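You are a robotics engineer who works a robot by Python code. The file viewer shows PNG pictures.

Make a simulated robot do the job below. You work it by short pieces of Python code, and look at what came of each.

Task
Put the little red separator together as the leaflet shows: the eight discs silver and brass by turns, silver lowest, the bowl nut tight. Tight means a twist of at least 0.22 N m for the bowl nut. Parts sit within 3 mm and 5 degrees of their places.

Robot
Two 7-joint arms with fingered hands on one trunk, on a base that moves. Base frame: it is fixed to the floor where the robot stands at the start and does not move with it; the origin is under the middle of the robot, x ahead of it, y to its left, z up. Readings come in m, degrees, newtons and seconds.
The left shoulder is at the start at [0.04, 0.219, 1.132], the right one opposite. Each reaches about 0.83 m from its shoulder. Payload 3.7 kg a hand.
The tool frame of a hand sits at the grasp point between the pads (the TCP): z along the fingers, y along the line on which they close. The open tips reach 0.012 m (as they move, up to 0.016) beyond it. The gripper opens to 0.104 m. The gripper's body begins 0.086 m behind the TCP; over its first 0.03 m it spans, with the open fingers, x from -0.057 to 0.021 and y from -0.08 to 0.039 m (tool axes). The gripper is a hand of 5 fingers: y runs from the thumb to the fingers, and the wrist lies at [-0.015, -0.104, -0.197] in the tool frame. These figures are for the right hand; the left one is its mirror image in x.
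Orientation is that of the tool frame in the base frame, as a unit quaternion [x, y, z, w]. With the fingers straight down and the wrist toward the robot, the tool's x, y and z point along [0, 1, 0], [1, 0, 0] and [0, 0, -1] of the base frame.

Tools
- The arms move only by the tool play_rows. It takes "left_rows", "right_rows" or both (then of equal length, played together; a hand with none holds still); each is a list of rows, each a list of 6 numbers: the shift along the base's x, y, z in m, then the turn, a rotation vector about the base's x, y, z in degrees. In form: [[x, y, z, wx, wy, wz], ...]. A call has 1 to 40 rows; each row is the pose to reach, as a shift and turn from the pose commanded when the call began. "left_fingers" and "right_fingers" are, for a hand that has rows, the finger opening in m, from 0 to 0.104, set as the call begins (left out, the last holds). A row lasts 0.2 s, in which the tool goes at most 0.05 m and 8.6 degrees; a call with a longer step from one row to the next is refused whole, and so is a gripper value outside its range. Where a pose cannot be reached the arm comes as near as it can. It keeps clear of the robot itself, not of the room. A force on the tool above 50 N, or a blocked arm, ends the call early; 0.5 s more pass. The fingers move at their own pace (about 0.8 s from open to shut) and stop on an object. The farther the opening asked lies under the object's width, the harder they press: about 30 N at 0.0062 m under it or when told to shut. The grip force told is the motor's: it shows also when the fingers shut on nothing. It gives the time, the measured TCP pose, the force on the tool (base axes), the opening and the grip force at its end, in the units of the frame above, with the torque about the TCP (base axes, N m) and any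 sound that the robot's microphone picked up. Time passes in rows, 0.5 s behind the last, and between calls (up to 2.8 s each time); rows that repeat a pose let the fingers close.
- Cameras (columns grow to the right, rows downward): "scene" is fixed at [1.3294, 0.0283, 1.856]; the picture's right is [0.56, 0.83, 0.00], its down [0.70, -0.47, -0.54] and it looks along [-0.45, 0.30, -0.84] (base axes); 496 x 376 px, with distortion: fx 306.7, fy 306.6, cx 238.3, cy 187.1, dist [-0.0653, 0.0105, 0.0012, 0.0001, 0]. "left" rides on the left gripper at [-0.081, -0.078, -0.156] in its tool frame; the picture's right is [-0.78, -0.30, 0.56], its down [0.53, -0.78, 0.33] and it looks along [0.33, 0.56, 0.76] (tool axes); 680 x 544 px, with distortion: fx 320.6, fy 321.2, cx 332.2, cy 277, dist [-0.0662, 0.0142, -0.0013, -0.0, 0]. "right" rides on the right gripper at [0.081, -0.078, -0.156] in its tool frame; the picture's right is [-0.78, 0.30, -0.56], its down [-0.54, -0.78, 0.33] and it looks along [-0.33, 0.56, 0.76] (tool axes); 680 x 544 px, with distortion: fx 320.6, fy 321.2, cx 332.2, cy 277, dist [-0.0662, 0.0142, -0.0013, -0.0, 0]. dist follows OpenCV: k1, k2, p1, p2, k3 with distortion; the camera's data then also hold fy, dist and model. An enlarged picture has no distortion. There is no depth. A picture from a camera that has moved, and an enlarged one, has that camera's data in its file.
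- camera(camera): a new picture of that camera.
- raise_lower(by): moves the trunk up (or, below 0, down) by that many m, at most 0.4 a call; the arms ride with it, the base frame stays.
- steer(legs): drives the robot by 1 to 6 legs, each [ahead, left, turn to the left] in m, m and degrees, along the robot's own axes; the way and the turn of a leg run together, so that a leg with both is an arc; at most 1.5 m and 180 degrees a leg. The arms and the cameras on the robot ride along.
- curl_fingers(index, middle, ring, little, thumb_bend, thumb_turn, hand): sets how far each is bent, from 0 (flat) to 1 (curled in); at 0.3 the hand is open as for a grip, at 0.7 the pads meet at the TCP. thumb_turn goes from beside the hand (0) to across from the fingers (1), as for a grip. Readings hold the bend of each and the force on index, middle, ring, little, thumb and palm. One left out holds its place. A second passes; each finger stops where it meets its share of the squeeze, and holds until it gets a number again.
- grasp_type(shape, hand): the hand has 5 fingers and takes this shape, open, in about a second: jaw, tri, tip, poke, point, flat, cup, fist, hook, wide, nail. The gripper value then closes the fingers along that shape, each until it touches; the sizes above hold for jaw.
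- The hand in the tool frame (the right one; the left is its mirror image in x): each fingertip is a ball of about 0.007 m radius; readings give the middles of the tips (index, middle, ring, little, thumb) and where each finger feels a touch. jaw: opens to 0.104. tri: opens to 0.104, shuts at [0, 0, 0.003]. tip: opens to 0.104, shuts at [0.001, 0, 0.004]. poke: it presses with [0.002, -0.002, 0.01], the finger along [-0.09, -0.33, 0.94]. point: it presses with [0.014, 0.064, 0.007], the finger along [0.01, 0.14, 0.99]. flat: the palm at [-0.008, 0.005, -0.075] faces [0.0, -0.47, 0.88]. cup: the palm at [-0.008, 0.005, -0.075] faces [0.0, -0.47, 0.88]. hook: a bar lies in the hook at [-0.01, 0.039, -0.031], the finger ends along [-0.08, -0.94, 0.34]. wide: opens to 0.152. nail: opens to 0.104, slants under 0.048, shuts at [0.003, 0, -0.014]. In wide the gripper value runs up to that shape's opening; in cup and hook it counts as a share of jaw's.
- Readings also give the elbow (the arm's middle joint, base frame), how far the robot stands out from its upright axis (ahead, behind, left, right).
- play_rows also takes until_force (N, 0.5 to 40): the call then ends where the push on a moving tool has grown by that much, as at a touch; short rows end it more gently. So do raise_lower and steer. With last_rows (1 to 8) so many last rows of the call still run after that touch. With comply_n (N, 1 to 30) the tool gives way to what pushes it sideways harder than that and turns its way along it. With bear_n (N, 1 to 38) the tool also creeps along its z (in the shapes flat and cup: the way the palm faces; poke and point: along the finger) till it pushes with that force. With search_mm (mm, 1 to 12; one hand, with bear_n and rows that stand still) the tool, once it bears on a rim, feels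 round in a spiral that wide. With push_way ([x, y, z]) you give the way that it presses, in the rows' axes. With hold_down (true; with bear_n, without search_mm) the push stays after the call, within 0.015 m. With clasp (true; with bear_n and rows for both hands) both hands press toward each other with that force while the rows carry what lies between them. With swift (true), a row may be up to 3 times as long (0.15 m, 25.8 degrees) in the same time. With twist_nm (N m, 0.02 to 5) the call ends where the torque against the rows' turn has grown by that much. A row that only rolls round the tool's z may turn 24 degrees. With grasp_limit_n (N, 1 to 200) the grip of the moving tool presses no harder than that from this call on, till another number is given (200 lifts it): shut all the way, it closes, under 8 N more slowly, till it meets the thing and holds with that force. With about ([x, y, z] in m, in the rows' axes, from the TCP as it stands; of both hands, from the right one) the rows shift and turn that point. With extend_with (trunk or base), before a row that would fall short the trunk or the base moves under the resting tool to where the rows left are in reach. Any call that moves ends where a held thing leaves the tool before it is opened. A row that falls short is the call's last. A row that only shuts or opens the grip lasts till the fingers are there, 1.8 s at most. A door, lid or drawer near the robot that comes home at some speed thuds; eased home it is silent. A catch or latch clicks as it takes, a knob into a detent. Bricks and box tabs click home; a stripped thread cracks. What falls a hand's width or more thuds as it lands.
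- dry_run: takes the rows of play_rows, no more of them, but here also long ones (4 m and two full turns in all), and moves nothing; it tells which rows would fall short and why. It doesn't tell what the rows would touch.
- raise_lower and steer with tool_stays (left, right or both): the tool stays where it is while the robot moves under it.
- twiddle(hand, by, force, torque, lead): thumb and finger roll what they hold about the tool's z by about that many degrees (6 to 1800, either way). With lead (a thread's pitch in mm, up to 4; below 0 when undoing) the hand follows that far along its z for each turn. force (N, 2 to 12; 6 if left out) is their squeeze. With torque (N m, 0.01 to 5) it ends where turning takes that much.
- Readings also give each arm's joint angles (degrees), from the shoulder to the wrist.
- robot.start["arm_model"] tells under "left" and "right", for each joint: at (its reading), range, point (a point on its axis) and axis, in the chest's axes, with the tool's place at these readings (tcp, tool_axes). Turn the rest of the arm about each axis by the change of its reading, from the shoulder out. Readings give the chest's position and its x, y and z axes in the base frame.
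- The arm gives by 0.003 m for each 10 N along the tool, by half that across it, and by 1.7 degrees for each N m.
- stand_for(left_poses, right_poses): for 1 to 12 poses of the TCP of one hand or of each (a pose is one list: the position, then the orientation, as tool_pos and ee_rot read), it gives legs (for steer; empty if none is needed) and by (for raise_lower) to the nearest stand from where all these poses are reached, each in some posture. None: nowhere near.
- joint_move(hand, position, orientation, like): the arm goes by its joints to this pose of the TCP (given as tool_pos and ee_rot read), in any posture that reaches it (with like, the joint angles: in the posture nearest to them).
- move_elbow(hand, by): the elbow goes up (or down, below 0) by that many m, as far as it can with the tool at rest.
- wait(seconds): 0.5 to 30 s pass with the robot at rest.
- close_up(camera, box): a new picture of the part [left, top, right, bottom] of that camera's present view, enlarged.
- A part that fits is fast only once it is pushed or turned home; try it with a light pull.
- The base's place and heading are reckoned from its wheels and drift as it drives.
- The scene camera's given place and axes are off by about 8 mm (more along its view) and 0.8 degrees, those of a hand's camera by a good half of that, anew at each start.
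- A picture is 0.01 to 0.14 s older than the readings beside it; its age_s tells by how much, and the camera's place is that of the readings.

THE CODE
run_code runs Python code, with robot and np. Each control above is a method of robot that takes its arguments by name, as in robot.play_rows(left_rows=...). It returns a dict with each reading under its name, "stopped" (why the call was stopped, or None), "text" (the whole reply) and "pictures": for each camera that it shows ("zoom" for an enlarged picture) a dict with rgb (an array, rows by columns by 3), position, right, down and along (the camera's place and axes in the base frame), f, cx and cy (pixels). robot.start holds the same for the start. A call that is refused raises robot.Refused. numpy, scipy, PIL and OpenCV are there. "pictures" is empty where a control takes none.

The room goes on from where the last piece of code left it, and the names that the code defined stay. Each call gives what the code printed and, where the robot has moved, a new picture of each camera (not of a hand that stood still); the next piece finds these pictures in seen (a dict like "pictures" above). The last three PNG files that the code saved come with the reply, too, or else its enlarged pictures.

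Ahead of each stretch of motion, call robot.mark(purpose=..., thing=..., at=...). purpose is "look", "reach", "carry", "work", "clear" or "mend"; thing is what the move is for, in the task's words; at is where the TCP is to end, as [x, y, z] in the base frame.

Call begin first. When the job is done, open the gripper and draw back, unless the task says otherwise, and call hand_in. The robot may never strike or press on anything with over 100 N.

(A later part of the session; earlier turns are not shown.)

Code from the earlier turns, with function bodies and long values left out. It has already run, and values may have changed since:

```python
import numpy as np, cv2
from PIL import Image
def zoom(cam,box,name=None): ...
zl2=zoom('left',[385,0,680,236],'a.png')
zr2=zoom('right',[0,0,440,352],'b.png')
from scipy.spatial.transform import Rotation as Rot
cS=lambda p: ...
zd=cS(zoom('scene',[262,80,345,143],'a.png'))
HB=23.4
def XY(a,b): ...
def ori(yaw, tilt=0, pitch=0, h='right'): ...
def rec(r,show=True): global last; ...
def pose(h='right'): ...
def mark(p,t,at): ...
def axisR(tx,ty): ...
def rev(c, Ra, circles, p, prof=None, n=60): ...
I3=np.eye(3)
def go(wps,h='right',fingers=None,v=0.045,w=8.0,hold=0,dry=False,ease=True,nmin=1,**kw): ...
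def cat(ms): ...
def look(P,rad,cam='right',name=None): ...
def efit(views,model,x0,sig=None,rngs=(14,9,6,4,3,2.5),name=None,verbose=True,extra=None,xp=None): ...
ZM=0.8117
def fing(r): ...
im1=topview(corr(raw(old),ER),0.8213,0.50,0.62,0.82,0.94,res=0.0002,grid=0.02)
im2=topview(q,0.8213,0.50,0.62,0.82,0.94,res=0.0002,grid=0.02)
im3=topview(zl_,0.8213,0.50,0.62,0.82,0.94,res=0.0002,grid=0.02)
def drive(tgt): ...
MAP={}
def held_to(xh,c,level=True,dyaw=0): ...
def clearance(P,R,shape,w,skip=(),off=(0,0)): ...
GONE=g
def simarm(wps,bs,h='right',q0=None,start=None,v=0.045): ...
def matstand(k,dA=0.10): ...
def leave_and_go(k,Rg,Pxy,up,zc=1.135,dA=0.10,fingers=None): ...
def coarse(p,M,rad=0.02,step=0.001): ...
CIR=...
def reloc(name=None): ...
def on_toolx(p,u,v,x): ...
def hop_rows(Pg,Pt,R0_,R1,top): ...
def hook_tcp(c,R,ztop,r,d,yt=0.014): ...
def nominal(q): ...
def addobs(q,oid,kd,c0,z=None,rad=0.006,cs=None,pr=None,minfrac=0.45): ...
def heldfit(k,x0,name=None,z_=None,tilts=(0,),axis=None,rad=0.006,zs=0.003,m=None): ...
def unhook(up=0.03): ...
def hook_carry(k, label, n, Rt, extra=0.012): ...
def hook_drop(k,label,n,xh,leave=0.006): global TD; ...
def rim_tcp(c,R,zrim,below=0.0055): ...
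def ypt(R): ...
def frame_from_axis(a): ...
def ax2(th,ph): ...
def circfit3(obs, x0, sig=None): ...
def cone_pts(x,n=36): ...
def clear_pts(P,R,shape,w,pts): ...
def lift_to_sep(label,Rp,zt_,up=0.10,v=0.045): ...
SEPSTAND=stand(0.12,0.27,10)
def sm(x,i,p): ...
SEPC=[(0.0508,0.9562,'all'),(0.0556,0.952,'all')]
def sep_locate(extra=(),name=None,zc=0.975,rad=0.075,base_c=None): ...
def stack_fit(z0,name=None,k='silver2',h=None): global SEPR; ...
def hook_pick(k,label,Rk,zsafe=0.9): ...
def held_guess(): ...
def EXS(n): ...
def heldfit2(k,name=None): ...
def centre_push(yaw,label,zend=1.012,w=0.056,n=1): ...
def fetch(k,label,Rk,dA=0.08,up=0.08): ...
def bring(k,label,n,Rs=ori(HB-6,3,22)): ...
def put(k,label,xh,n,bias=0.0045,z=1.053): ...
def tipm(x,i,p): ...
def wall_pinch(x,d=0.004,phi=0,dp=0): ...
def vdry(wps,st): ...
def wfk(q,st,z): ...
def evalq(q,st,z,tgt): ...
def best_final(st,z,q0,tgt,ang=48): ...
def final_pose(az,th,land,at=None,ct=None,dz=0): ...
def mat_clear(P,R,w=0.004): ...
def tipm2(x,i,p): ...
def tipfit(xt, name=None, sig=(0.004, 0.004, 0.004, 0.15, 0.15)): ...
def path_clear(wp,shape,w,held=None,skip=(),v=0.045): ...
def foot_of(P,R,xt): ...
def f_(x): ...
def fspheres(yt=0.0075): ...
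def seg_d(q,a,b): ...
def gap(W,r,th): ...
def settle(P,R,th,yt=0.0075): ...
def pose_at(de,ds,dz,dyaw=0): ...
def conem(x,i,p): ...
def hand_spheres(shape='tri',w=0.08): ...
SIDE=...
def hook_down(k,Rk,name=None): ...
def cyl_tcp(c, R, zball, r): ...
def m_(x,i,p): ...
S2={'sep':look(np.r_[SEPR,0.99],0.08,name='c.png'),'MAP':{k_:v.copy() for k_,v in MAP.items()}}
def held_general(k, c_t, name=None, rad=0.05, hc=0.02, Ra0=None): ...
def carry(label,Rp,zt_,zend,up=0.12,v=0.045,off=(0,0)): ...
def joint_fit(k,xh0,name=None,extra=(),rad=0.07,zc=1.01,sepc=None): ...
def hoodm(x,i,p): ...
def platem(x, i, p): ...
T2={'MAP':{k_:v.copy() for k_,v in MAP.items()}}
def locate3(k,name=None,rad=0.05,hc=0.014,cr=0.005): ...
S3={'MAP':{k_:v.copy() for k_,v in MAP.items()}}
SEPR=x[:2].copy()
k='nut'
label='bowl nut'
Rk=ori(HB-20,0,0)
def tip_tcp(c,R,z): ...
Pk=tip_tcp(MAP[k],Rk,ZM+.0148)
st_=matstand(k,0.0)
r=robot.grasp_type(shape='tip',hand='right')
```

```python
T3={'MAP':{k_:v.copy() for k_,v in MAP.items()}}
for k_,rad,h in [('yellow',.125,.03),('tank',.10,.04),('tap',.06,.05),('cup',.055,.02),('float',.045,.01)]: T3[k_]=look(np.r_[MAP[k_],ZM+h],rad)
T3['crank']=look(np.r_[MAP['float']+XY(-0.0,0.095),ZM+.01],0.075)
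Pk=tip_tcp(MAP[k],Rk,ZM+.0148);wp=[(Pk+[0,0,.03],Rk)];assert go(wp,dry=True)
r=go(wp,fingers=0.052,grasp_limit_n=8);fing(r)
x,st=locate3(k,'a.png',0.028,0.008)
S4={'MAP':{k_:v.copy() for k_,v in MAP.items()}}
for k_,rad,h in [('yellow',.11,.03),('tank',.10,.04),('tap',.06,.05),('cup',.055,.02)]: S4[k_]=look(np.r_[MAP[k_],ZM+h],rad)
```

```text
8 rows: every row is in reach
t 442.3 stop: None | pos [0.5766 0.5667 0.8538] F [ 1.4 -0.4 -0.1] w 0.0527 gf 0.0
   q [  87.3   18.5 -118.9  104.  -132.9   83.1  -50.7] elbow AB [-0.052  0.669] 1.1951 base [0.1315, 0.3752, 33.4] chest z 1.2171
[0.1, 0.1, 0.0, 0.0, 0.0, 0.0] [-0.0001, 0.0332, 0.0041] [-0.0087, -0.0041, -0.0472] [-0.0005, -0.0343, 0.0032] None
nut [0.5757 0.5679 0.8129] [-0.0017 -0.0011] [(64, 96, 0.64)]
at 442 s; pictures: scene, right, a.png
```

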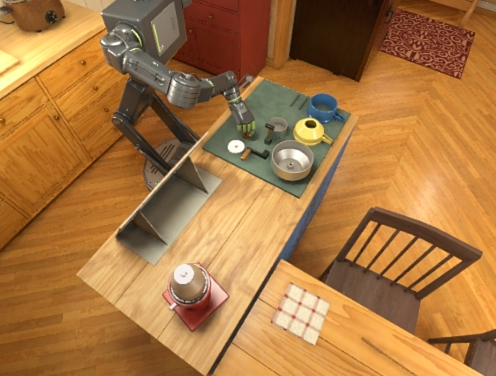

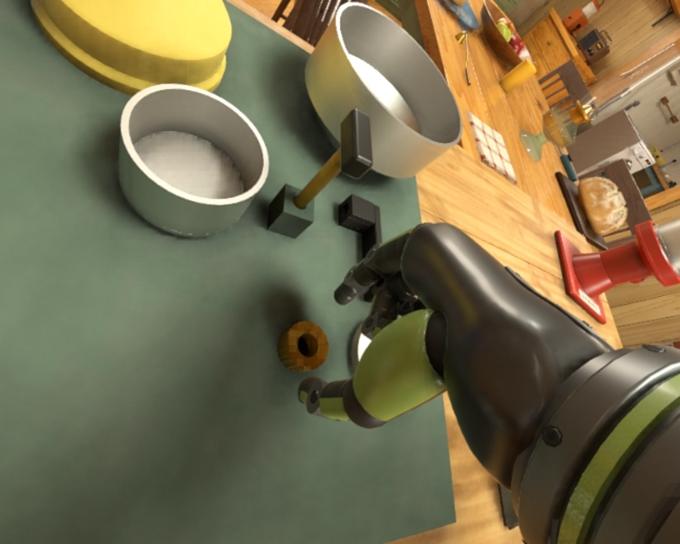

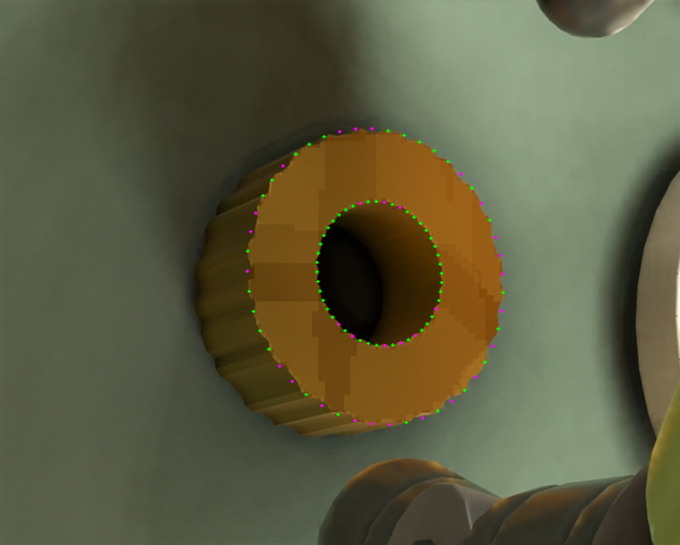

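```python
z_=look(np.r_[MAP[k],ZM+.008],0.028)
x,st=efit([z_],lambda x,i,p:rev(x[:3],I3,[(0.0081,x[3],'all'),(0.0165,x[3],'all'),(0.0165,0,'near')],p,n=96),np.r_[MAP[k],ZM+.001,0.015],sig=[1,1,.002,1],rngs=(8,5,4),name='b.png')
NH=x[3];MAP[k]=x[:2].copy()
CIR['nut']=([(0.0081,0.015,'all'),(0.0165,0.015,'all'),(0.0165,0,'near')],None)
Pk=np.r_[MAP[k],x[2]+.0142]+Rk@[0.0003,0,0]
r=go([(Pk+[0,0,.010],Rk),(Pk,Rk)],v=0.008,until_force=3);fing(r)
r=go([(pose()[0],None)],fingers=0.0,grasp_limit_n=8);fing(r)
ct=pose()[1].T@(np.r_[MAP[k],x[2]]-pose()[0]);xh,st=held_general(k,ct,'a.png',rad=0.028,hc=0.008)
```

```text
fit [0.5761 0.5676 0.8132 0.0139] [(143, 234, 0.69)]
t 444.0 stop: None | pos [0.5758 0.5682 0.8297] F [-0.5 -0.2  0.1] w 0.0526 gf 0.1
   q [  84.4   17.2 -120.3  100.8 -134.9   81.3  -50.4] elbow AB [-0.057  0.666] 1.1794 base [0.1315, 0.3752, 33.4] chest z 1.2171
[0.0, 0.0, 0.1, 0.0, 0.0, 0.0] [-0.0001, 0.0332, 0.0041] [-0.0087, -0.0041, -0.0472] [-0.0005, -0.0343, 0.0032] None
t 445.7 stop: None | pos [0.5756 0.5686 0.8294] F [0.8 0.  0.4] w 0.0288 gf 8.1
   q [  84.4   17.1 -120.3  100.8 -134.9   81.3  -50.4] elbow AB [-0.061  0.665] 1.1767 base [0.1315, 0.3752, 33.4] chest z 1.2171
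[7.2, 0.0, 0.0, 0.1, 7.2, 0.0] [0.0, 0.0195, 0.0046] [-0.0093, -0.0038, -0.0514] [0.0001, -0.0239, 0.0034] [[0.001, 0.0155, 0.0045], None, None, None, [-0.0017, -0.0186, 0.0037]]
held [0.5754 0.5669 0.8123] tilt [-0.7 -1.4] rel tcp [-0.0002 -0.0017 -0.0171] [(60, 117, 0.61)]
at 446 s; pictures: scene, right, b.png, a.png
```

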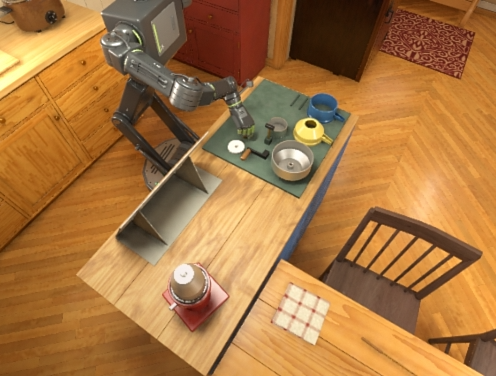

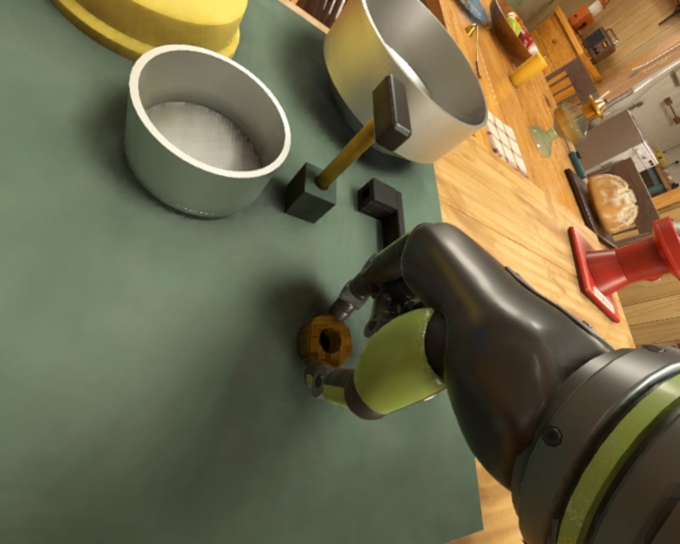

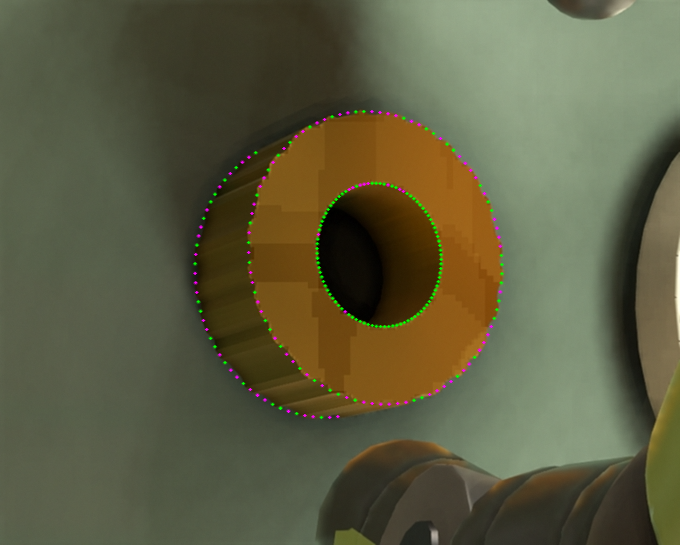

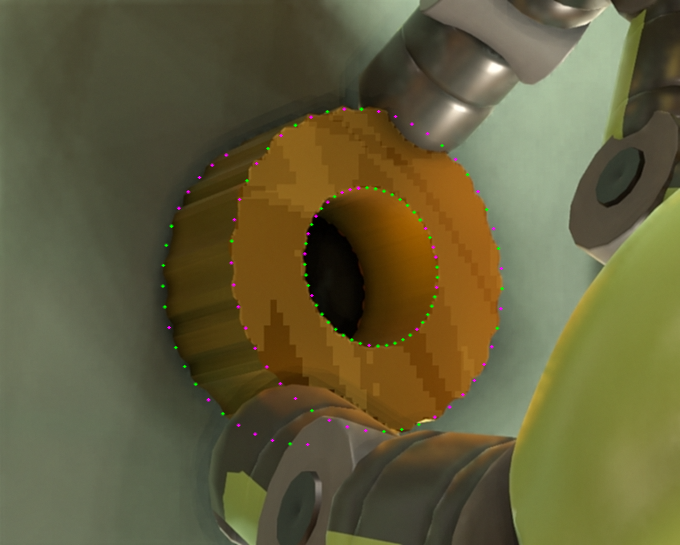

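```python
p0,R0_=pose()
r=go([(p0,None),(p0+[0,0,-.0035],R0_)],fingers=0.040,v=0.0015,ease=False,until_force=3);fing(r)
r=go([(pose()[0],None)],fingers=0.0,grasp_limit_n=8);fing(r)
CIR['nut']=([(0.0081,0.0142,'all'),(0.0165,0.0142,'all'),(0.0165,0,'near')],None)
ct=pose()[1].T@(np.r_[MAP[k],ZM+.001]-pose()[0]);xh,st=held_general(k,ct,'a.png',rad=0.028,hc=0.008)
```

```text
t 447.9 stop: None | pos [0.5764 0.5701 0.8259] F [-0.5  0.1 -0.3] w 0.0392 gf 0.1
   q [  84.    17.1 -120.5  100.4 -135.2   81.   -50.3] elbow AB [-0.062  0.668] 1.1772 base [0.1315, 0.3752, 33.4] chest z 1.2171
[0.1, 0.1, 0.0, 0.0, 0.1, 0.1] [-0.0001, 0.0278, 0.0035] [-0.0089, -0.0035, -0.0472] [0.0003, -0.0286, 0.0029] None
t 449.2 stop: None | pos [0.5766 0.5699 0.8258] F [-0.4  0.7 -0.1] w 0.0298 gf 7.9
   q [  84.    17.1 -120.5  100.4 -135.2   81.   -50.3] elbow AB [-0.062  0.668] 1.1772 base [0.1315, 0.3752, 33.4] chest z 1.2171
[7.2, 0.1, 0.1, 0.1, 7.3, 0.0] [-0.0004, 0.0198, 0.0044] [-0.0091, -0.0034, -0.0518] [0.0001, -0.0236, 0.0024] [[0.0018, 0.0149, 0.0047], None, None, None, [-0.0018, -0.018, 0.0027]]
held [0.5761 0.5696 0.814 ] tilt [-0.2 -0.3] rel tcp [-0.0005 -0.0003 -0.0118] [(71, 117, 0.55)]
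at 449 s; pictures: scene, right, a.png
```

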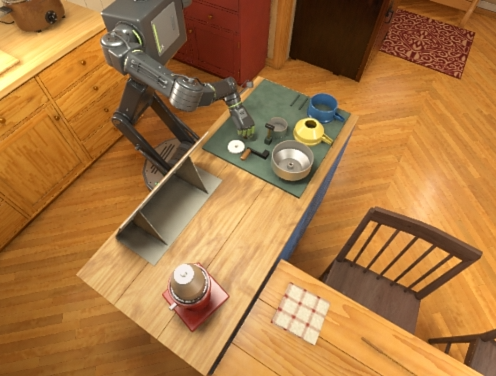

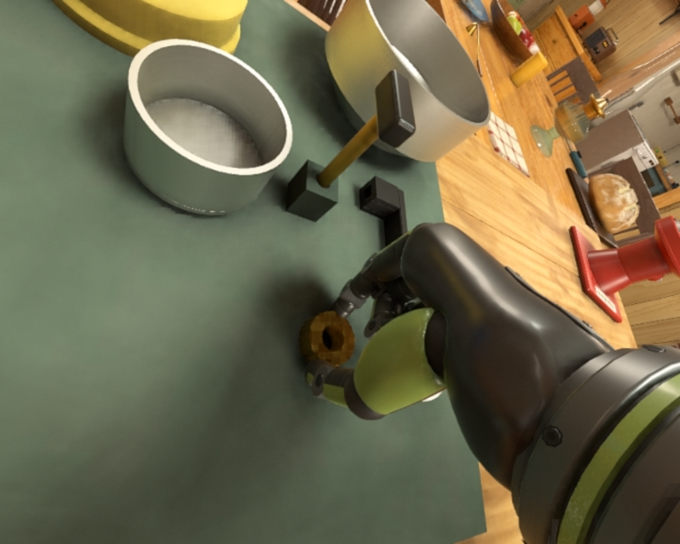

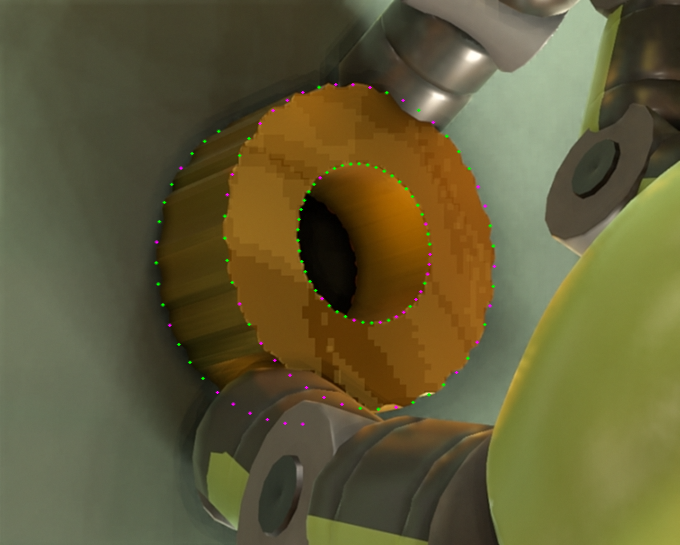

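```python
ct=np.array([ct[0],ct[1],0.0125])
carry(label,ori(5,0,0),1.12,1.066,up=0.16);GONE.add(k)
xh,st=held_general(k,ct,rad=0.028,hc=0.008);assert st[0][0]>45
r=drive(SEPSTAND);fing(r)
def hood_locate(name=None,rad=0.075):
    global SEPR
    h=look(np.r_[SEPR,1.0],rad)
    def m_(x,i,p): return cat([rev(x[:3],I3,SEPC,p,n=72),rev(x[:3]+[0,0,0.9503],I3,CIR['hood'][0][1:4],p,CIR['hood'][1],n=64)])
    d=coarse(h,m_(np.r_[SEPR,0],0,h),0.018,0.001)
    x,st=efit([h],m_,np.r_[SEPR+d,0],sig=[1,1,.0007],rngs=(5,3,2.5),name=name,verbose=False)
    print('sep',x,x[:2]-SEPR,st);SEPR=x[:2].copy();return x,st
x,st=hood_locate('b.png')
xh,st=held_general(k,ct,'a.png',rad=0.028,hc=0.008)
```

```text
16 rows: every row is in reach
t 452.9 stop: None | pos [0.88   0.4233 1.1189] F [ 0.   0.3 -0.4] w 0.0272 gf 8.2
   q [ 109.6   45.  -104.9   68.9 -106.5   71.1 -125.2] elbow AB [0.084 0.614] 1.2923 base [0.1315, 0.3752, 33.4] chest z 1.2157
[6.8, 0.0, 0.0, 0.0, 6.7, 0.0] [-0.0004, 0.0198, 0.0044] [-0.0089, -0.0021, -0.0592] [-0.0014, -0.0228, 0.0027] [[0.001, 0.0155, 0.0038], None, None, None, [-0.0016, -0.0177, 0.0025]]
held [0.8795 0.423  1.1068] tilt [-1.1  0.1] rel tcp [-0.0005 -0.0003 -0.0121] [(71, 118, 0.61)]
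t 456.1 stop: None | pos [1.0417 0.047  1.1195] F [ 0.1 -0.1 -1. ] w 0.0283 gf 8.1
   q [ 109.6   45.  -104.9   68.9 -106.6   71.1 -125.1] elbow AB [0.494 0.61 ] 1.2943 base [0.2991, 0.0055, 33.1] chest z 1.2157
[7.1, 0.0, 0.0, 0.0, 7.0, 0.1] [-0.0004, 0.0198, 0.0044] [-0.0089, -0.0021, -0.0592] [0.0002, -0.0227, 0.0023] [[0.0015, 0.0163, 0.0037], None, None, None, [-0.0011, -0.017, 0.0032]]
sep [1.0452 0.0508 0.0013] [0.0004 0.0035] [(145, 288, 0.55)]
held [1.0417 0.0466 1.1064] tilt [-1.4  0.6] rel tcp [ 0.     -0.0004 -0.0131] [(65, 117, 0.61)]
at 456 s; pictures: scene, right, left, b.png, a.png
```

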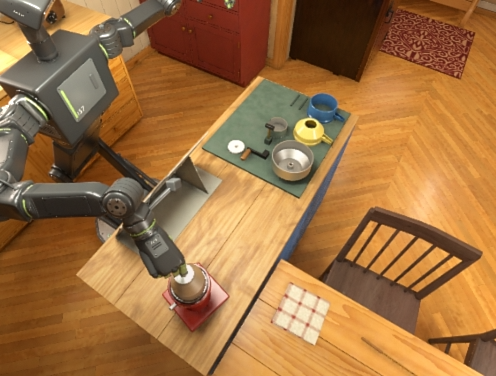

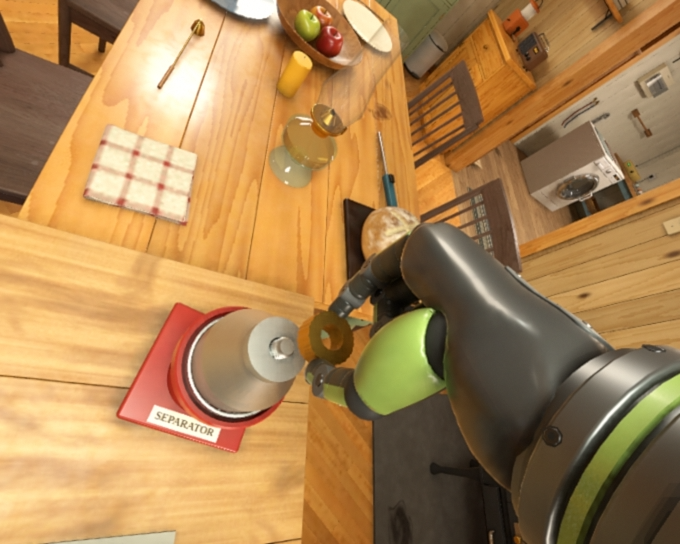

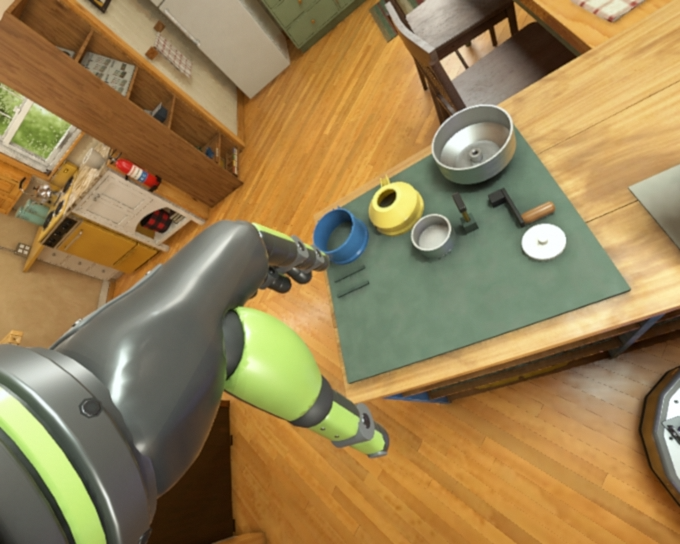

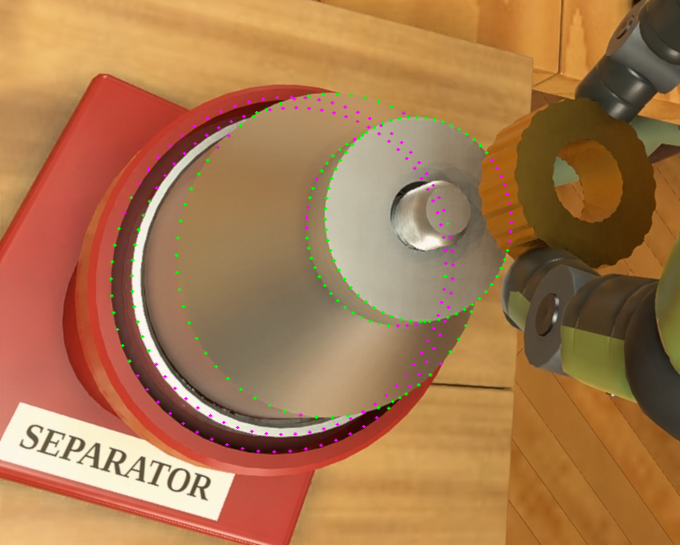

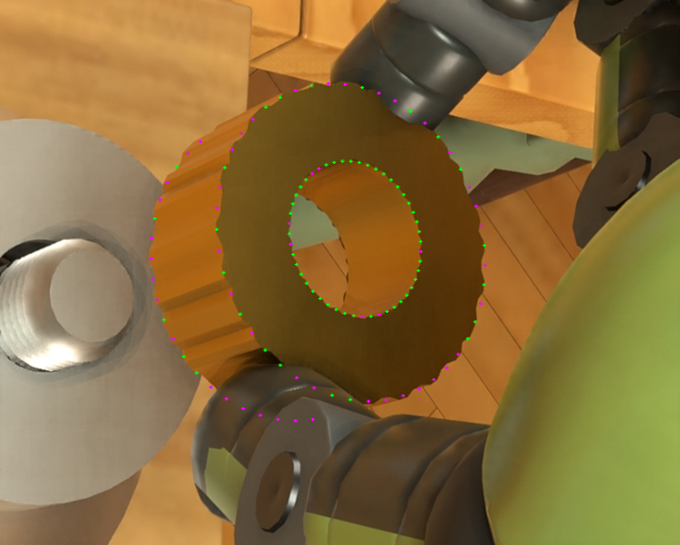

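```python
z_=look(np.r_[SEPR,1.052],0.034)
def spm(x,i,p): return cat([rev(np.r_[x[:2],x[2]],I3,[(0.0254,0,'all')],p,n=64),rev(np.r_[x[3:5],x[2]+0.0135],I3,[(x[5],0,'all')],p,n=32)])
x,st=efit([z_],spm,np.r_[SEPR,1.048,SEPR,0.0055],sig=[1,1,.002,1,1,1],rngs=(10,7,5,3,2.5),name='b.png')
TIP=np.r_[x[3:5],x[2]+0.0135];print(TIP)
P,R=held_to(xh,np.r_[TIP[:2],TIP[2]+0.004],level=False)
wp=[(P+[0,0,.02],R),(P,R)];assert go(wp,dry=True,v=0.015)
r=go(wp,v=0.015);fing(r)
xh,st=held_general(k,ct,'a.png',rad=0.028,hc=0.008)
z_=look(np.r_[SEPR,1.056],0.036)
x,st=efit([z_],lambda x,i,p:rev(x[:3],I3,[(0.0254,0,'all')],p,n=64),x[:3],sig=[1,1,.001],rngs=(10,7,5,3,2.5),name='c.png');print('nut-hood',xh[:3]-x)
```

```text
fit [1.0452 0.0507 1.0482 1.0447 0.0499 0.0059] [(83, 96, 0.25)]
[1.0447 0.0499 1.0617]
4 rows: every row is in reach
t 457.3 stop: None | pos [1.045 0.05  1.078] F [-0.6 -0.6 -1. ] w 0.0283 gf 8.9
   q [ 105.7   45.4 -105.8   70.  -108.9   67.4 -122.2] elbow AB [0.495 0.616] 1.2781 base [0.2991, 0.0055, 33.1] chest z 1.2167
[7.0, 0.0, 0.0, 0.0, 6.9, 0.0] [-0.0004, 0.0198, 0.0044] [-0.0089, -0.0021, -0.0592] [0.0002, -0.0227, 0.0023] [[0.0011, 0.0162, 0.0031], None, None, None, [-0.0008, -0.0163, 0.0036]]
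held [1.0443 0.0502 1.066 ] tilt [-1.1  1.5] rel tcp [-0.0007  0.0002 -0.012 ] [(71, 117, 0.64)]
fit [1.0461 0.0503 1.0475] [(41, 64, 0.33)]
nut-hood [-0.0018 -0.0001  0.0185]
at 457 s; pictures: scene, right, b.png, a.png, c.png
```

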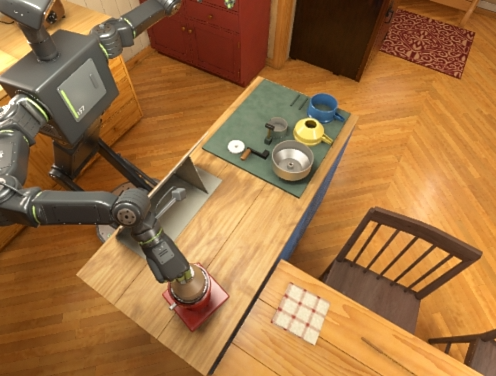

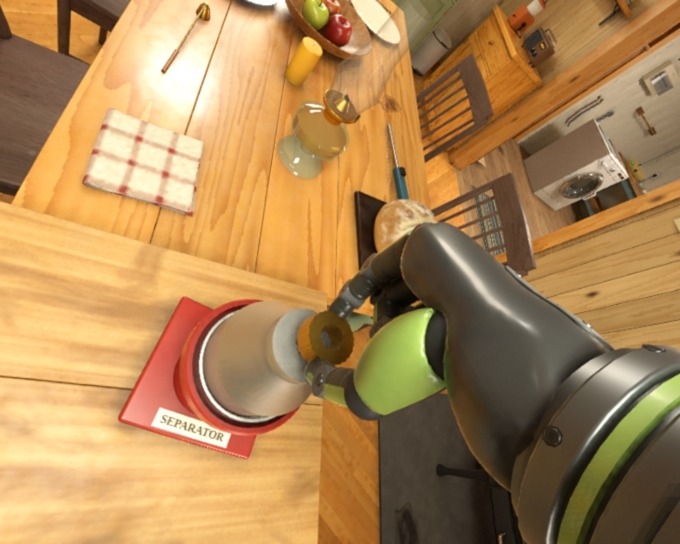

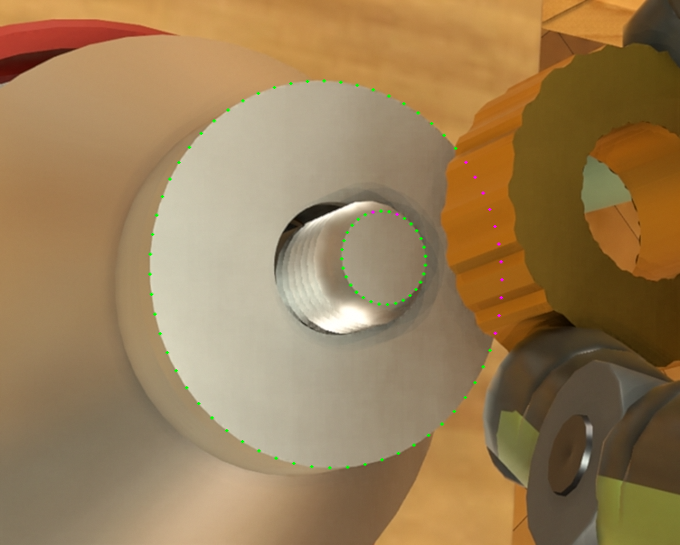

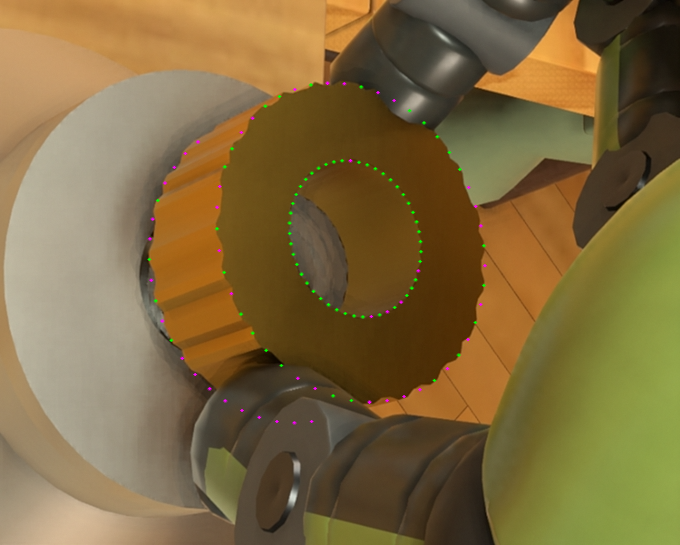

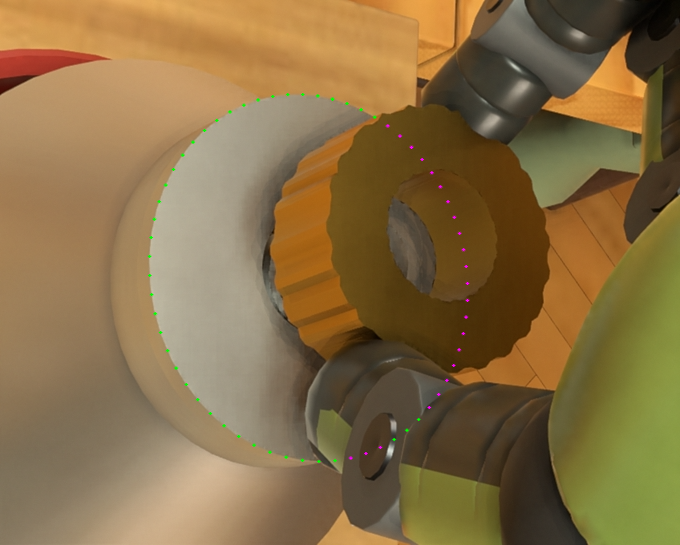

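```python
p0,R0_=pose();d=np.array([0.001,-0.0005,0])
r=go([(p0+d+[0,0,-.002],R0_),(p0+d+[0,0,-.017],R0_)],v=0.003,ease=False,until_force=3);fing(r);print(r['right_ft_torque'] if 'right_ft_torque' in r else [k_ for k_ in r if 'torq' in k_])
def nut_rel(name=None):
    p_,R_=pose();z_=look(np.r_[SEPR,1.058],0.036)
    def m_(x,i,p): return cat([rev(x[:3],I3,[(0.0254,0,'all')],p,n=64),rev(x[3:6],axisR(x[6],x[7]),CIR['nut'][0],p,n=64)])
    best=None
    for dz in(0,.002,.004,.006,.008,.010,.012):
        x0=np.r_[SEPR+[.0005,0],1.0475,SEPR,1.0475+dz,0,0];x0[[0,1,3,4]]+=np.tile(coarse(z_,m_(x0,0,z_),.002,.001),2)
        x,st=efit([z_],m_,x0,sig=[1,1,.001,1,1,1,.03,.03],rngs=(8,5,3),verbose=False,extra=lambda y:(y[3:5]-y[:2]-[-.0003,-.0004])/0.0004)
        if best is None or st[0][0]>best[1][0][0]:best=(x,st)
    x,st=efit([z_],m_,best[0],sig=[1,1,.001,1,1,1,.03,.03],rngs=(3,),verbose=False,name=name,extra=lambda y:(y[3:5]-y[:2]-[-.0003,-.0004])/0.0004)
    print('hood',x[:3],'nut-hood',x[3:6]-x[:3],'tilt',np.degrees(x[6:]).round(1),'nut in tool',R_.T@(x[3:6]-p_),st);return x
x=nut_rel('a.png')
```

```text
t 458.9 stop: stopped in row 6 (right hand): the force on the tool changed by as much as was asked; the commanded pose now lies on the row's line, as far along as the tool got | pos [1.0451 0.0497 1.0694] F [-0.8 -0.1  0.5] w 0.0283 gf 8.3
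   q [ 104.7   45.4 -106.    69.9 -109.5   66.4 -121.7] elbow AB [0.498 0.614] 1.2742 base [0.299, 0.0055, 33.1] chest z 1.2167
[6.8, 0.0, 0.0, 0.1, 7.4, 0.1] [0.0004, 0.0188, 0.0044] [-0.0089, -0.0021, -0.0592] [0.0007, -0.024, 0.002] [[0.0006, 0.0141, 0.0045], None, None, None, [0.0005, -0.0178, 0.0034]]
[]
hood [1.0453 0.0501 1.0475] nut-hood [-0.0008 -0.0004  0.0091] tilt [-0.5 -0.8] nut in tool [ 0.0001 -0.0007  0.0128] [(141, 220, 0.54)]
at 459 s; pictures: scene, right, a.png
```

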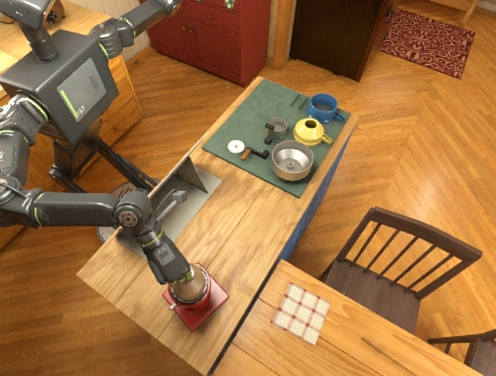

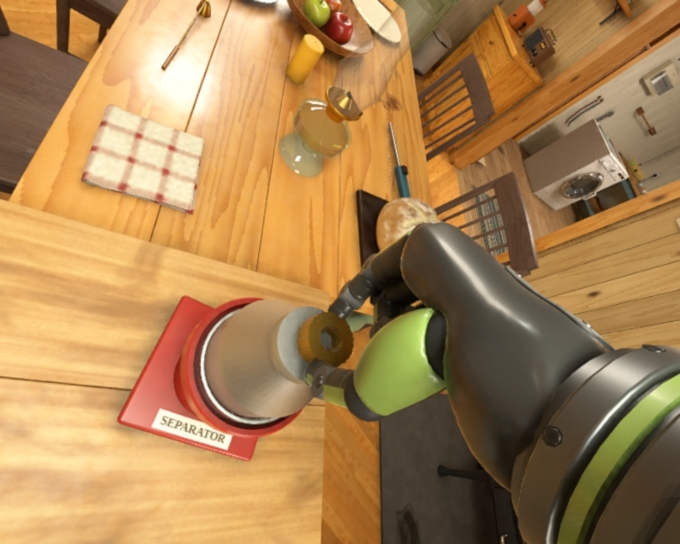

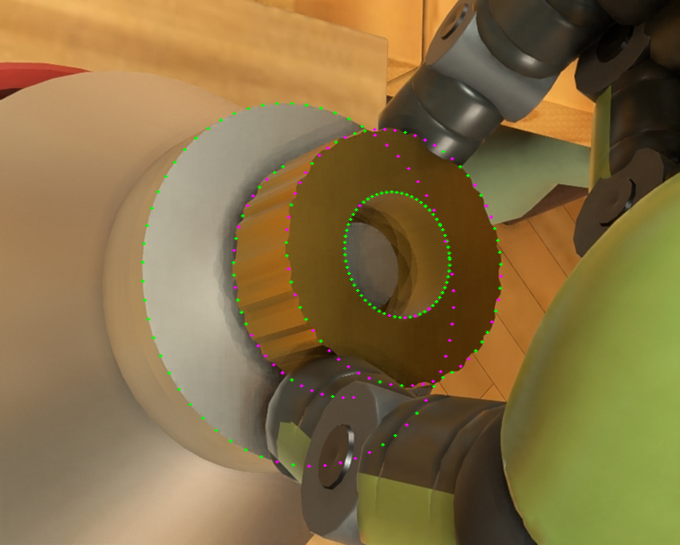

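```python
mark('work',label,pose()[0]-[0,0,.009])
r=robot.twiddle(hand='right',by=360,force=6,torque=0.15,lead=2.0);rec(r);fing(r);print(r['text'][:1500])
x=nut_rel('a.png')
```

```text
t 479.4 stop: None | pos [1.0465 0.0491 1.0676] F [-0.3  0.4  0.4] w 0.0372 gf 0.0
   q [ 104.5   45.5 -106.    69.9 -109.6   66.2 -121.7] elbow AB [0.496 0.617] 1.2699 base [0.299, 0.0055, 33.1] chest z 1.2167
[0.0, 0.0, 0.1, 0.1, 0.0, 0.0] [0.005, 0.0226, 0.0037] [-0.0089, -0.0021, -0.0505] [-0.0038, -0.0277, 0.0037] None
t: 479.4
left_tool_pos: [0.3356, 0.5953, 1.2873]
left_ee_rot: [0.474, 0.88, -0.002, 0.0]
left_ft_force: [-0.1, -0.2, -0.8]
left_moment: [0.03, 0.03, 0.0]
left_width: 0.1039
left_grasp_force: 0.1
left_shape: jaw
left_bend: [0.3, 0.3, 0.3, 0.3, 0.3, 0.97]
left_finger forces: [0.0, 0.0, 0.0, 0.0, 0.1, 0.0]
left_fingertips: [[-0.0054, 0.0575, 0.0031], [0.011, 0.0592, 0.0038], [0.0282, 0.0602, -0.001], [0.0432, 0.0572, -0.0202], [0.0006, -0.0585, 0.002]]
left_joint angles: [84.9, 78.5, -23.9, 97.2, 84.9, -115.2, 13.1]
left_elbow: [0.1027, 0.5061, 1.2262]
right_tool_pos: [1.0465, 0.0491, 1.0676]
right_ee_rot: [0.675, 0.738, 0.001, 0.001]
right_ft_force: [-0.3, 0.4, 0.4]
right_moment: [-0.01, 0.01, -0.01]
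right_width: 0.0372
right_grasp_force: 0.0
right_shape: tip
right_bend: [0.57, 0.96, 0.98, 0.99, 0.55, 1.0]
right_finger forces: [0.0, 0.0, 0.1, 0.1, 0.0, 0.0]
right_fingertips: [[0.005, 0.0226, 0.0037], [-0.0089, -0.0021, -0.0505], [-0.0252, -0.0051, -0.06], [-0.037, -0.0066, -0.0655], [-0.0038, -0.0277, 0.0037]]
right_joint angles: [104.5, 45.5, -106.0, 69.9, -109.6, 66.2, -121.7]
right_elbow: [0.7637, -0.2103, 1.2699]
trunk travel left (down, up): [-0.454, 0.018]
robot x, y, heading: [0.299, 0.0055, 33.1]
stands out: [0.699, 0.303, 0.592, 0.501]
chest position: [0.3001, 0.0044, 1.2167]
chest axes: [[0.835, 0.5503, -0.0022], [-0.5503, 0.835, -0.0007], [0.0014, 0.0018, 1.0]]
fingers rolled: 359.0
strokes: 10
hood [1.046  0.0499 1.0478] nut-hood [-0.0008 -0.0004  0.0066] tilt [-0.3 -1.1] nut in tool [ 0.0005 -0.0013  0.0132] [(147, 220, 0.56)]
at 479 s; pictures: scene, right, a.png
```

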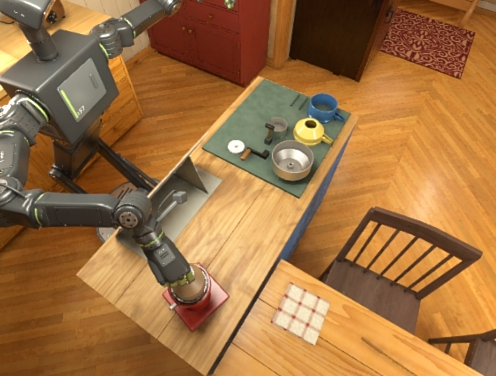

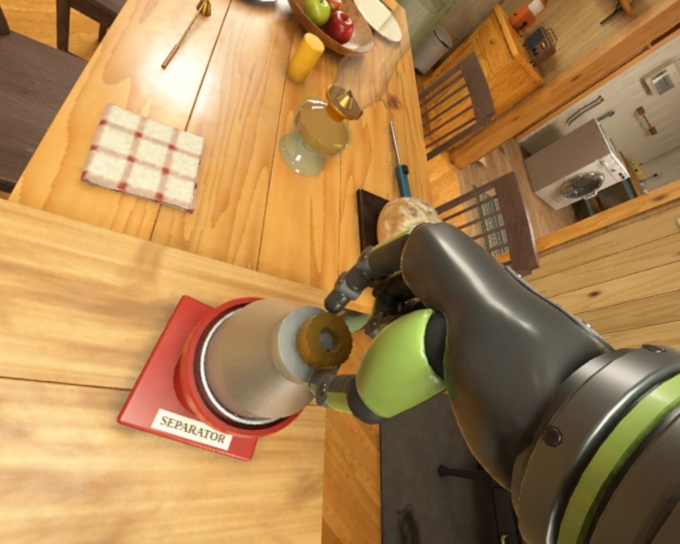

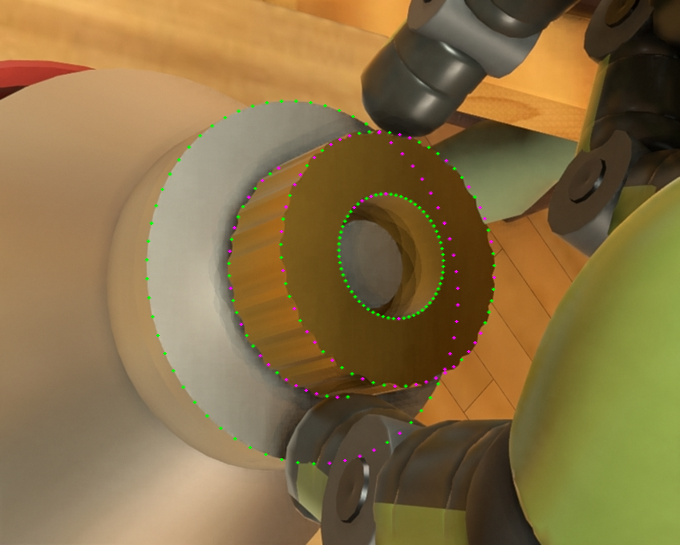

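```python
r=robot.twiddle(hand='right',by=1080,force=6,torque=0.12,lead=1.85);rec(r);fing(r);print(r['text'].split('chest axes')[1][90:],r['right_moment'])
x=nut_rel('a.png')
```

```text
t 540.7 stop: None | pos [1.0463 0.0484 1.0619] F [-0.5 -0.1  1. ] w 0.0308 gf 0.1
   q [ 104.    45.6 -106.1   70.1 -109.9   65.7 -121.2] elbow AB [0.494 0.62 ] 1.2689 base [0.2991, 0.0055, 33.1] chest z 1.2167
[0.0, 0.0, 0.0, 0.0, 0.0, 0.0] [0.009, 0.0234, 0.0055] [-0.0079, -0.0026, -0.0509] [-0.0084, -0.026, 0.003] None
led: 1081.0
strokes: 30 [0.01, -0.02, 0.0]
hood [1.046  0.0489 1.0473] nut-hood [-0.0008 -0.0003  0.0011] tilt [ 0.1 -1.2] nut in tool [ 0.0003 -0.0011  0.0134] [(147, 220, 0.56)]
at 541 s; pictures: scene, right, a.png
```

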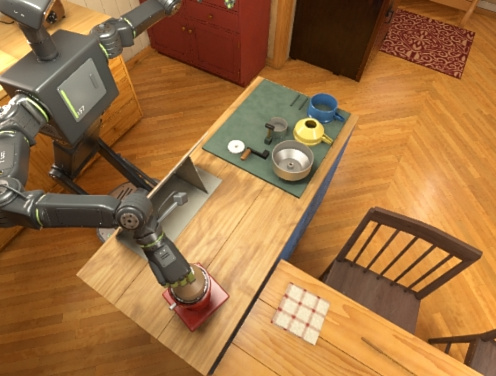

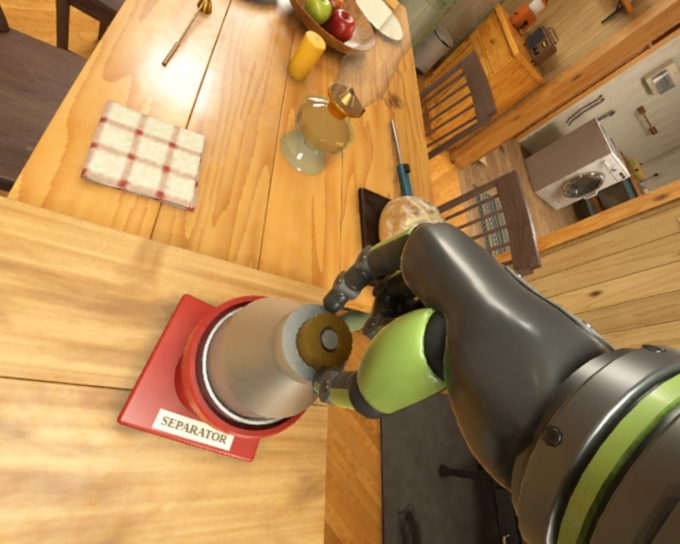

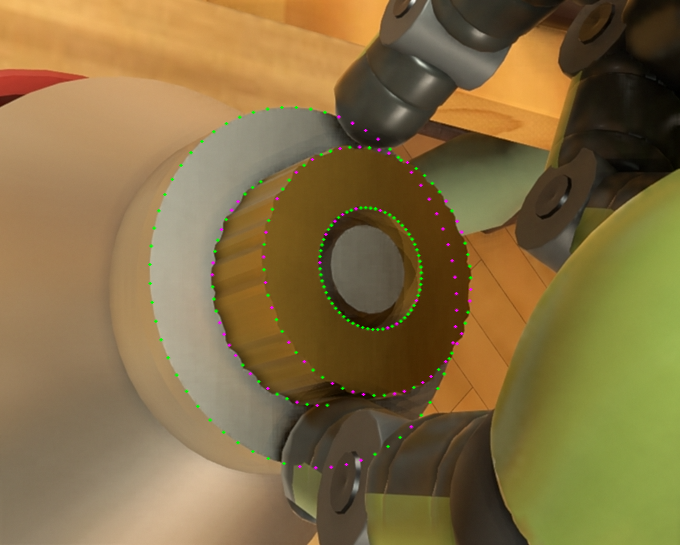

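```python
r=robot.twiddle(hand='right',by=540,force=8,torque=0.10,lead=1.6);rec(r);fing(r);print(r['text'].split('chest axes')[1][80:],r['right_moment'])
x=nut_rel('a.png')
```

```text
t 546.3 stop: the twist at the wrist rose to the torque asked for | pos [1.0461 0.0486 1.062 ] F [ 0.1 -0.1 -0.1] w 0.0359 gf 0.2
   q [ 104.    45.5 -106.1   70.1 -109.9   65.7 -121.2] elbow AB [0.494 0.62 ] 1.2689 base [0.299, 0.0055, 33.1] chest z 1.2167
[0.0, 0.0, 0.1, 0.0, 0.1, 0.0] [-0.0008, 0.0245, 0.0039] [-0.0093, -0.003, -0.0508] [0.0002, -0.0282, 0.0028] None

fingers rolled: 31.0
strokes: 1
stopped: the twist at the wrist rose to the torque asked for [0.02, -0.03, -0.03]
hood [1.0458 0.0489 1.0475] nut-hood [-0.0009 -0.0006  0.0011] tilt [-0.9 -0.6] nut in tool [-0.0002 -0.0012  0.0134] [(148, 220, 0.5)]
at 546 s; pictures: scene, a.png
```

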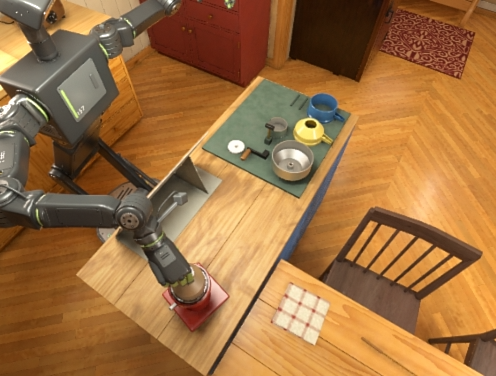

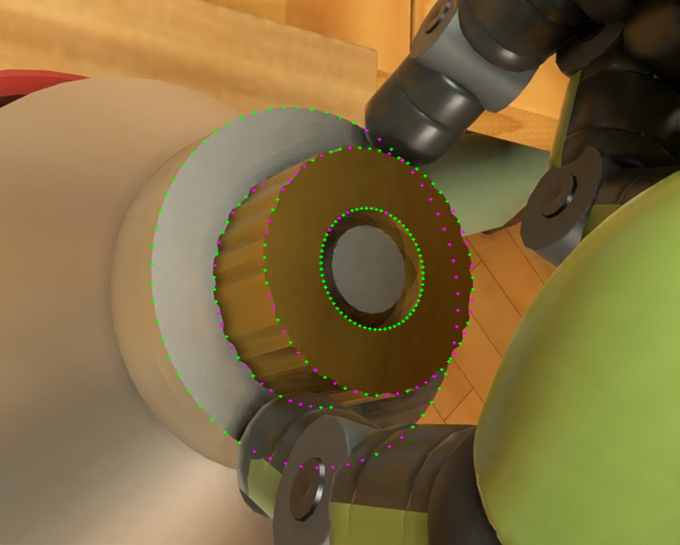

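```python
p0,R0_=pose();cN=np.r_[x[3:5],0];PL2=look(np.r_[SEPR,0.82],0.125)
r=go([(p0,None)],fingers=0.0,grasp_limit_n=25);fing(r);print(r['right_moment'],r['right_ft_force'])
def turn_rows(ang,step,c):
    p_,R_=pose();rows=[]
    for a in np.arange(step,abs(ang)+1e-6,step)*np.sign(ang):
        D=Rot.from_euler('z',a,degrees=True).as_matrix();d=(p_-c)*[1,1,0];rows.append([*(D@d-d).round(5),0,0,float(a)])
    return rows
rows=turn_rows(-80,2.0,cN);print(robot.dry_run(right_rows=rows)['text'][:200])
r=robot.play_rows(right_rows=rows,twist_nm=0.27);rec(r);fing(r);print(r['right_moment'],ypt(pose()[1])+[HB,0,0],[ (k_,r[k_]) for k_ in r if 'sound' in k_ or 'hear' in k_])
x=nut_rel('a.png')
```

```text
t 547.6 stop: None | pos [1.0459 0.048  1.0619] F [-1.6 -0.7  0.3] w 0.0232 gf 25.4
   q [ 104.    45.5 -106.1   70.1 -110.    65.8 -121.1] elbow AB [0.494 0.62 ] 1.2689 base [0.2991, 0.0055, 33.1] chest z 1.2167
[23.3, 0.0, 0.0, 0.0, 24.8, 0.1] [0.0011, 0.0181, 0.0044] [-0.0093, -0.0033, -0.0532] [0.001, -0.023, 0.0027] [[0.002, 0.014, 0.0041], None, None, None, [-0.0005, -0.018, 0.0031]]
[0.0, -0.02, -0.13] [-1.6, -0.7, 0.3]
right hand would fall short: row 38, 39, 40 (row 38: the arm is stretched; short by 0.003 m and 4.0 degrees; no clear posture reaches the last pose from here; it does with the base 0.1 m ahead and 0.0
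t 550.4 stop: stopped in row 10 (right hand): the torque grew by the amount asked; the commanded pose is now the measured one | pos [1.0459 0.0494 1.0618] F [ 0.  -1.8  0.3] w 0.0215 gf 24.9
   q [ 104.1   40.5 -107.5   66.8 -113.    75.1 -104.7] elbow AB [0.471 0.631] 1.2756 base [0.299, 0.0055, 33.1] chest z 1.2173
[25.7, 0.0, 0.1, 0.0, 26.3, 0.0] [0.0011, 0.0181, 0.0044] [-0.009, -0.0022, -0.058] [-0.0021, -0.0224, 0.0033] [[0.0002, 0.014, 0.0043], None, None, None, [-0.0009, -0.0181, 0.0029]]
[0.04, -0.06, 0.29] [-11.9  -0.3   0.4] []
hood [1.0458 0.05   1.0473] nut-hood [-0.0003 -0.0005  0.0006] tilt [-0.4 -1.2] nut in tool [ 0.0001 -0.0005  0.0139] [(132, 220, 0.54)]
at 550 s; pictures: scene, right, a.png
```

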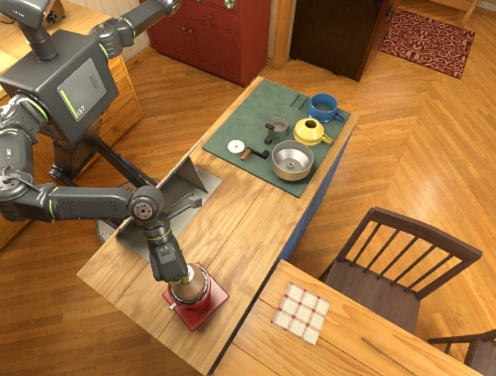

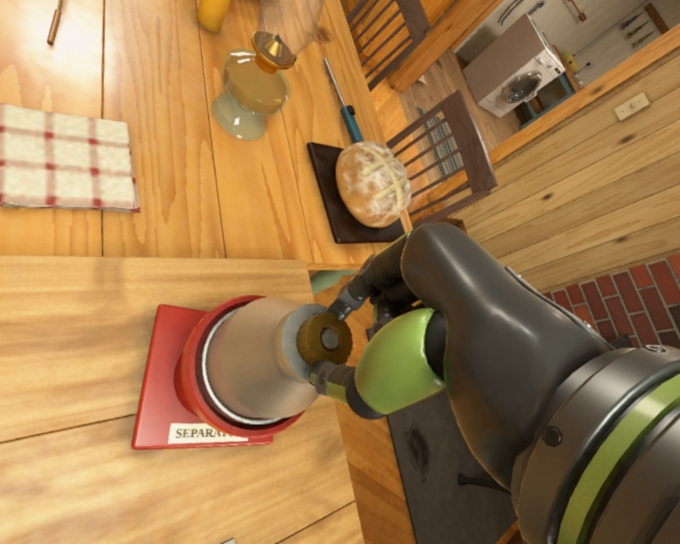

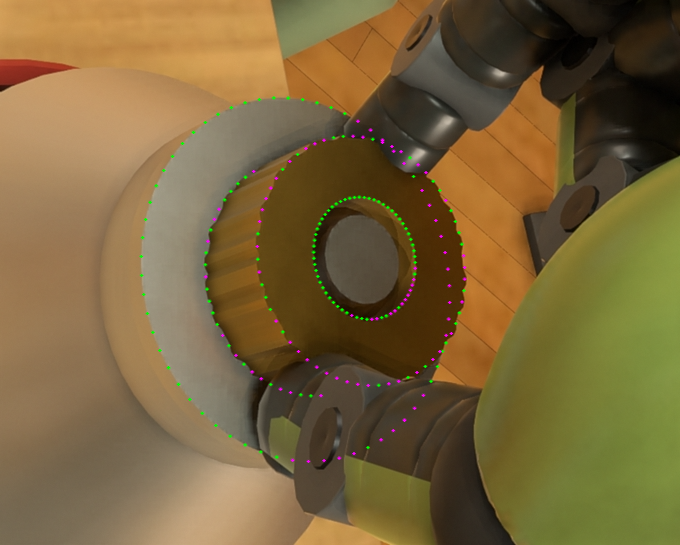

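```python
Image.fromarray(np.vstack([np.hstack([T2['blue']['rgb'],S3['blue']['rgb']]),np.hstack([SIDE['blue']['rgb'],zd['rgb'][:545,:680] if zd['rgb'].shape[1]>=680 else cv2.resize(zd['rgb'],(680,545))])])).save('a.png')
Image.fromarray(np.vstack([np.hstack([T2['yellow']['rgb'],S3['yellow']['rgb']]),np.hstack([T3['yellow']['rgb'],S2['yellow']['rgb']])])).save('b.png')
SB=cS(zoom('scene',[290,85,360,160]));Image.fromarray(SB['rgb']).resize((SB['rgb'].shape[1]*2,SB['rgb'].shape[0]*2),Image.LANCZOS).save('c.png')
```

```text
at 550 s; pictures: a.png, b.png, c.png
```

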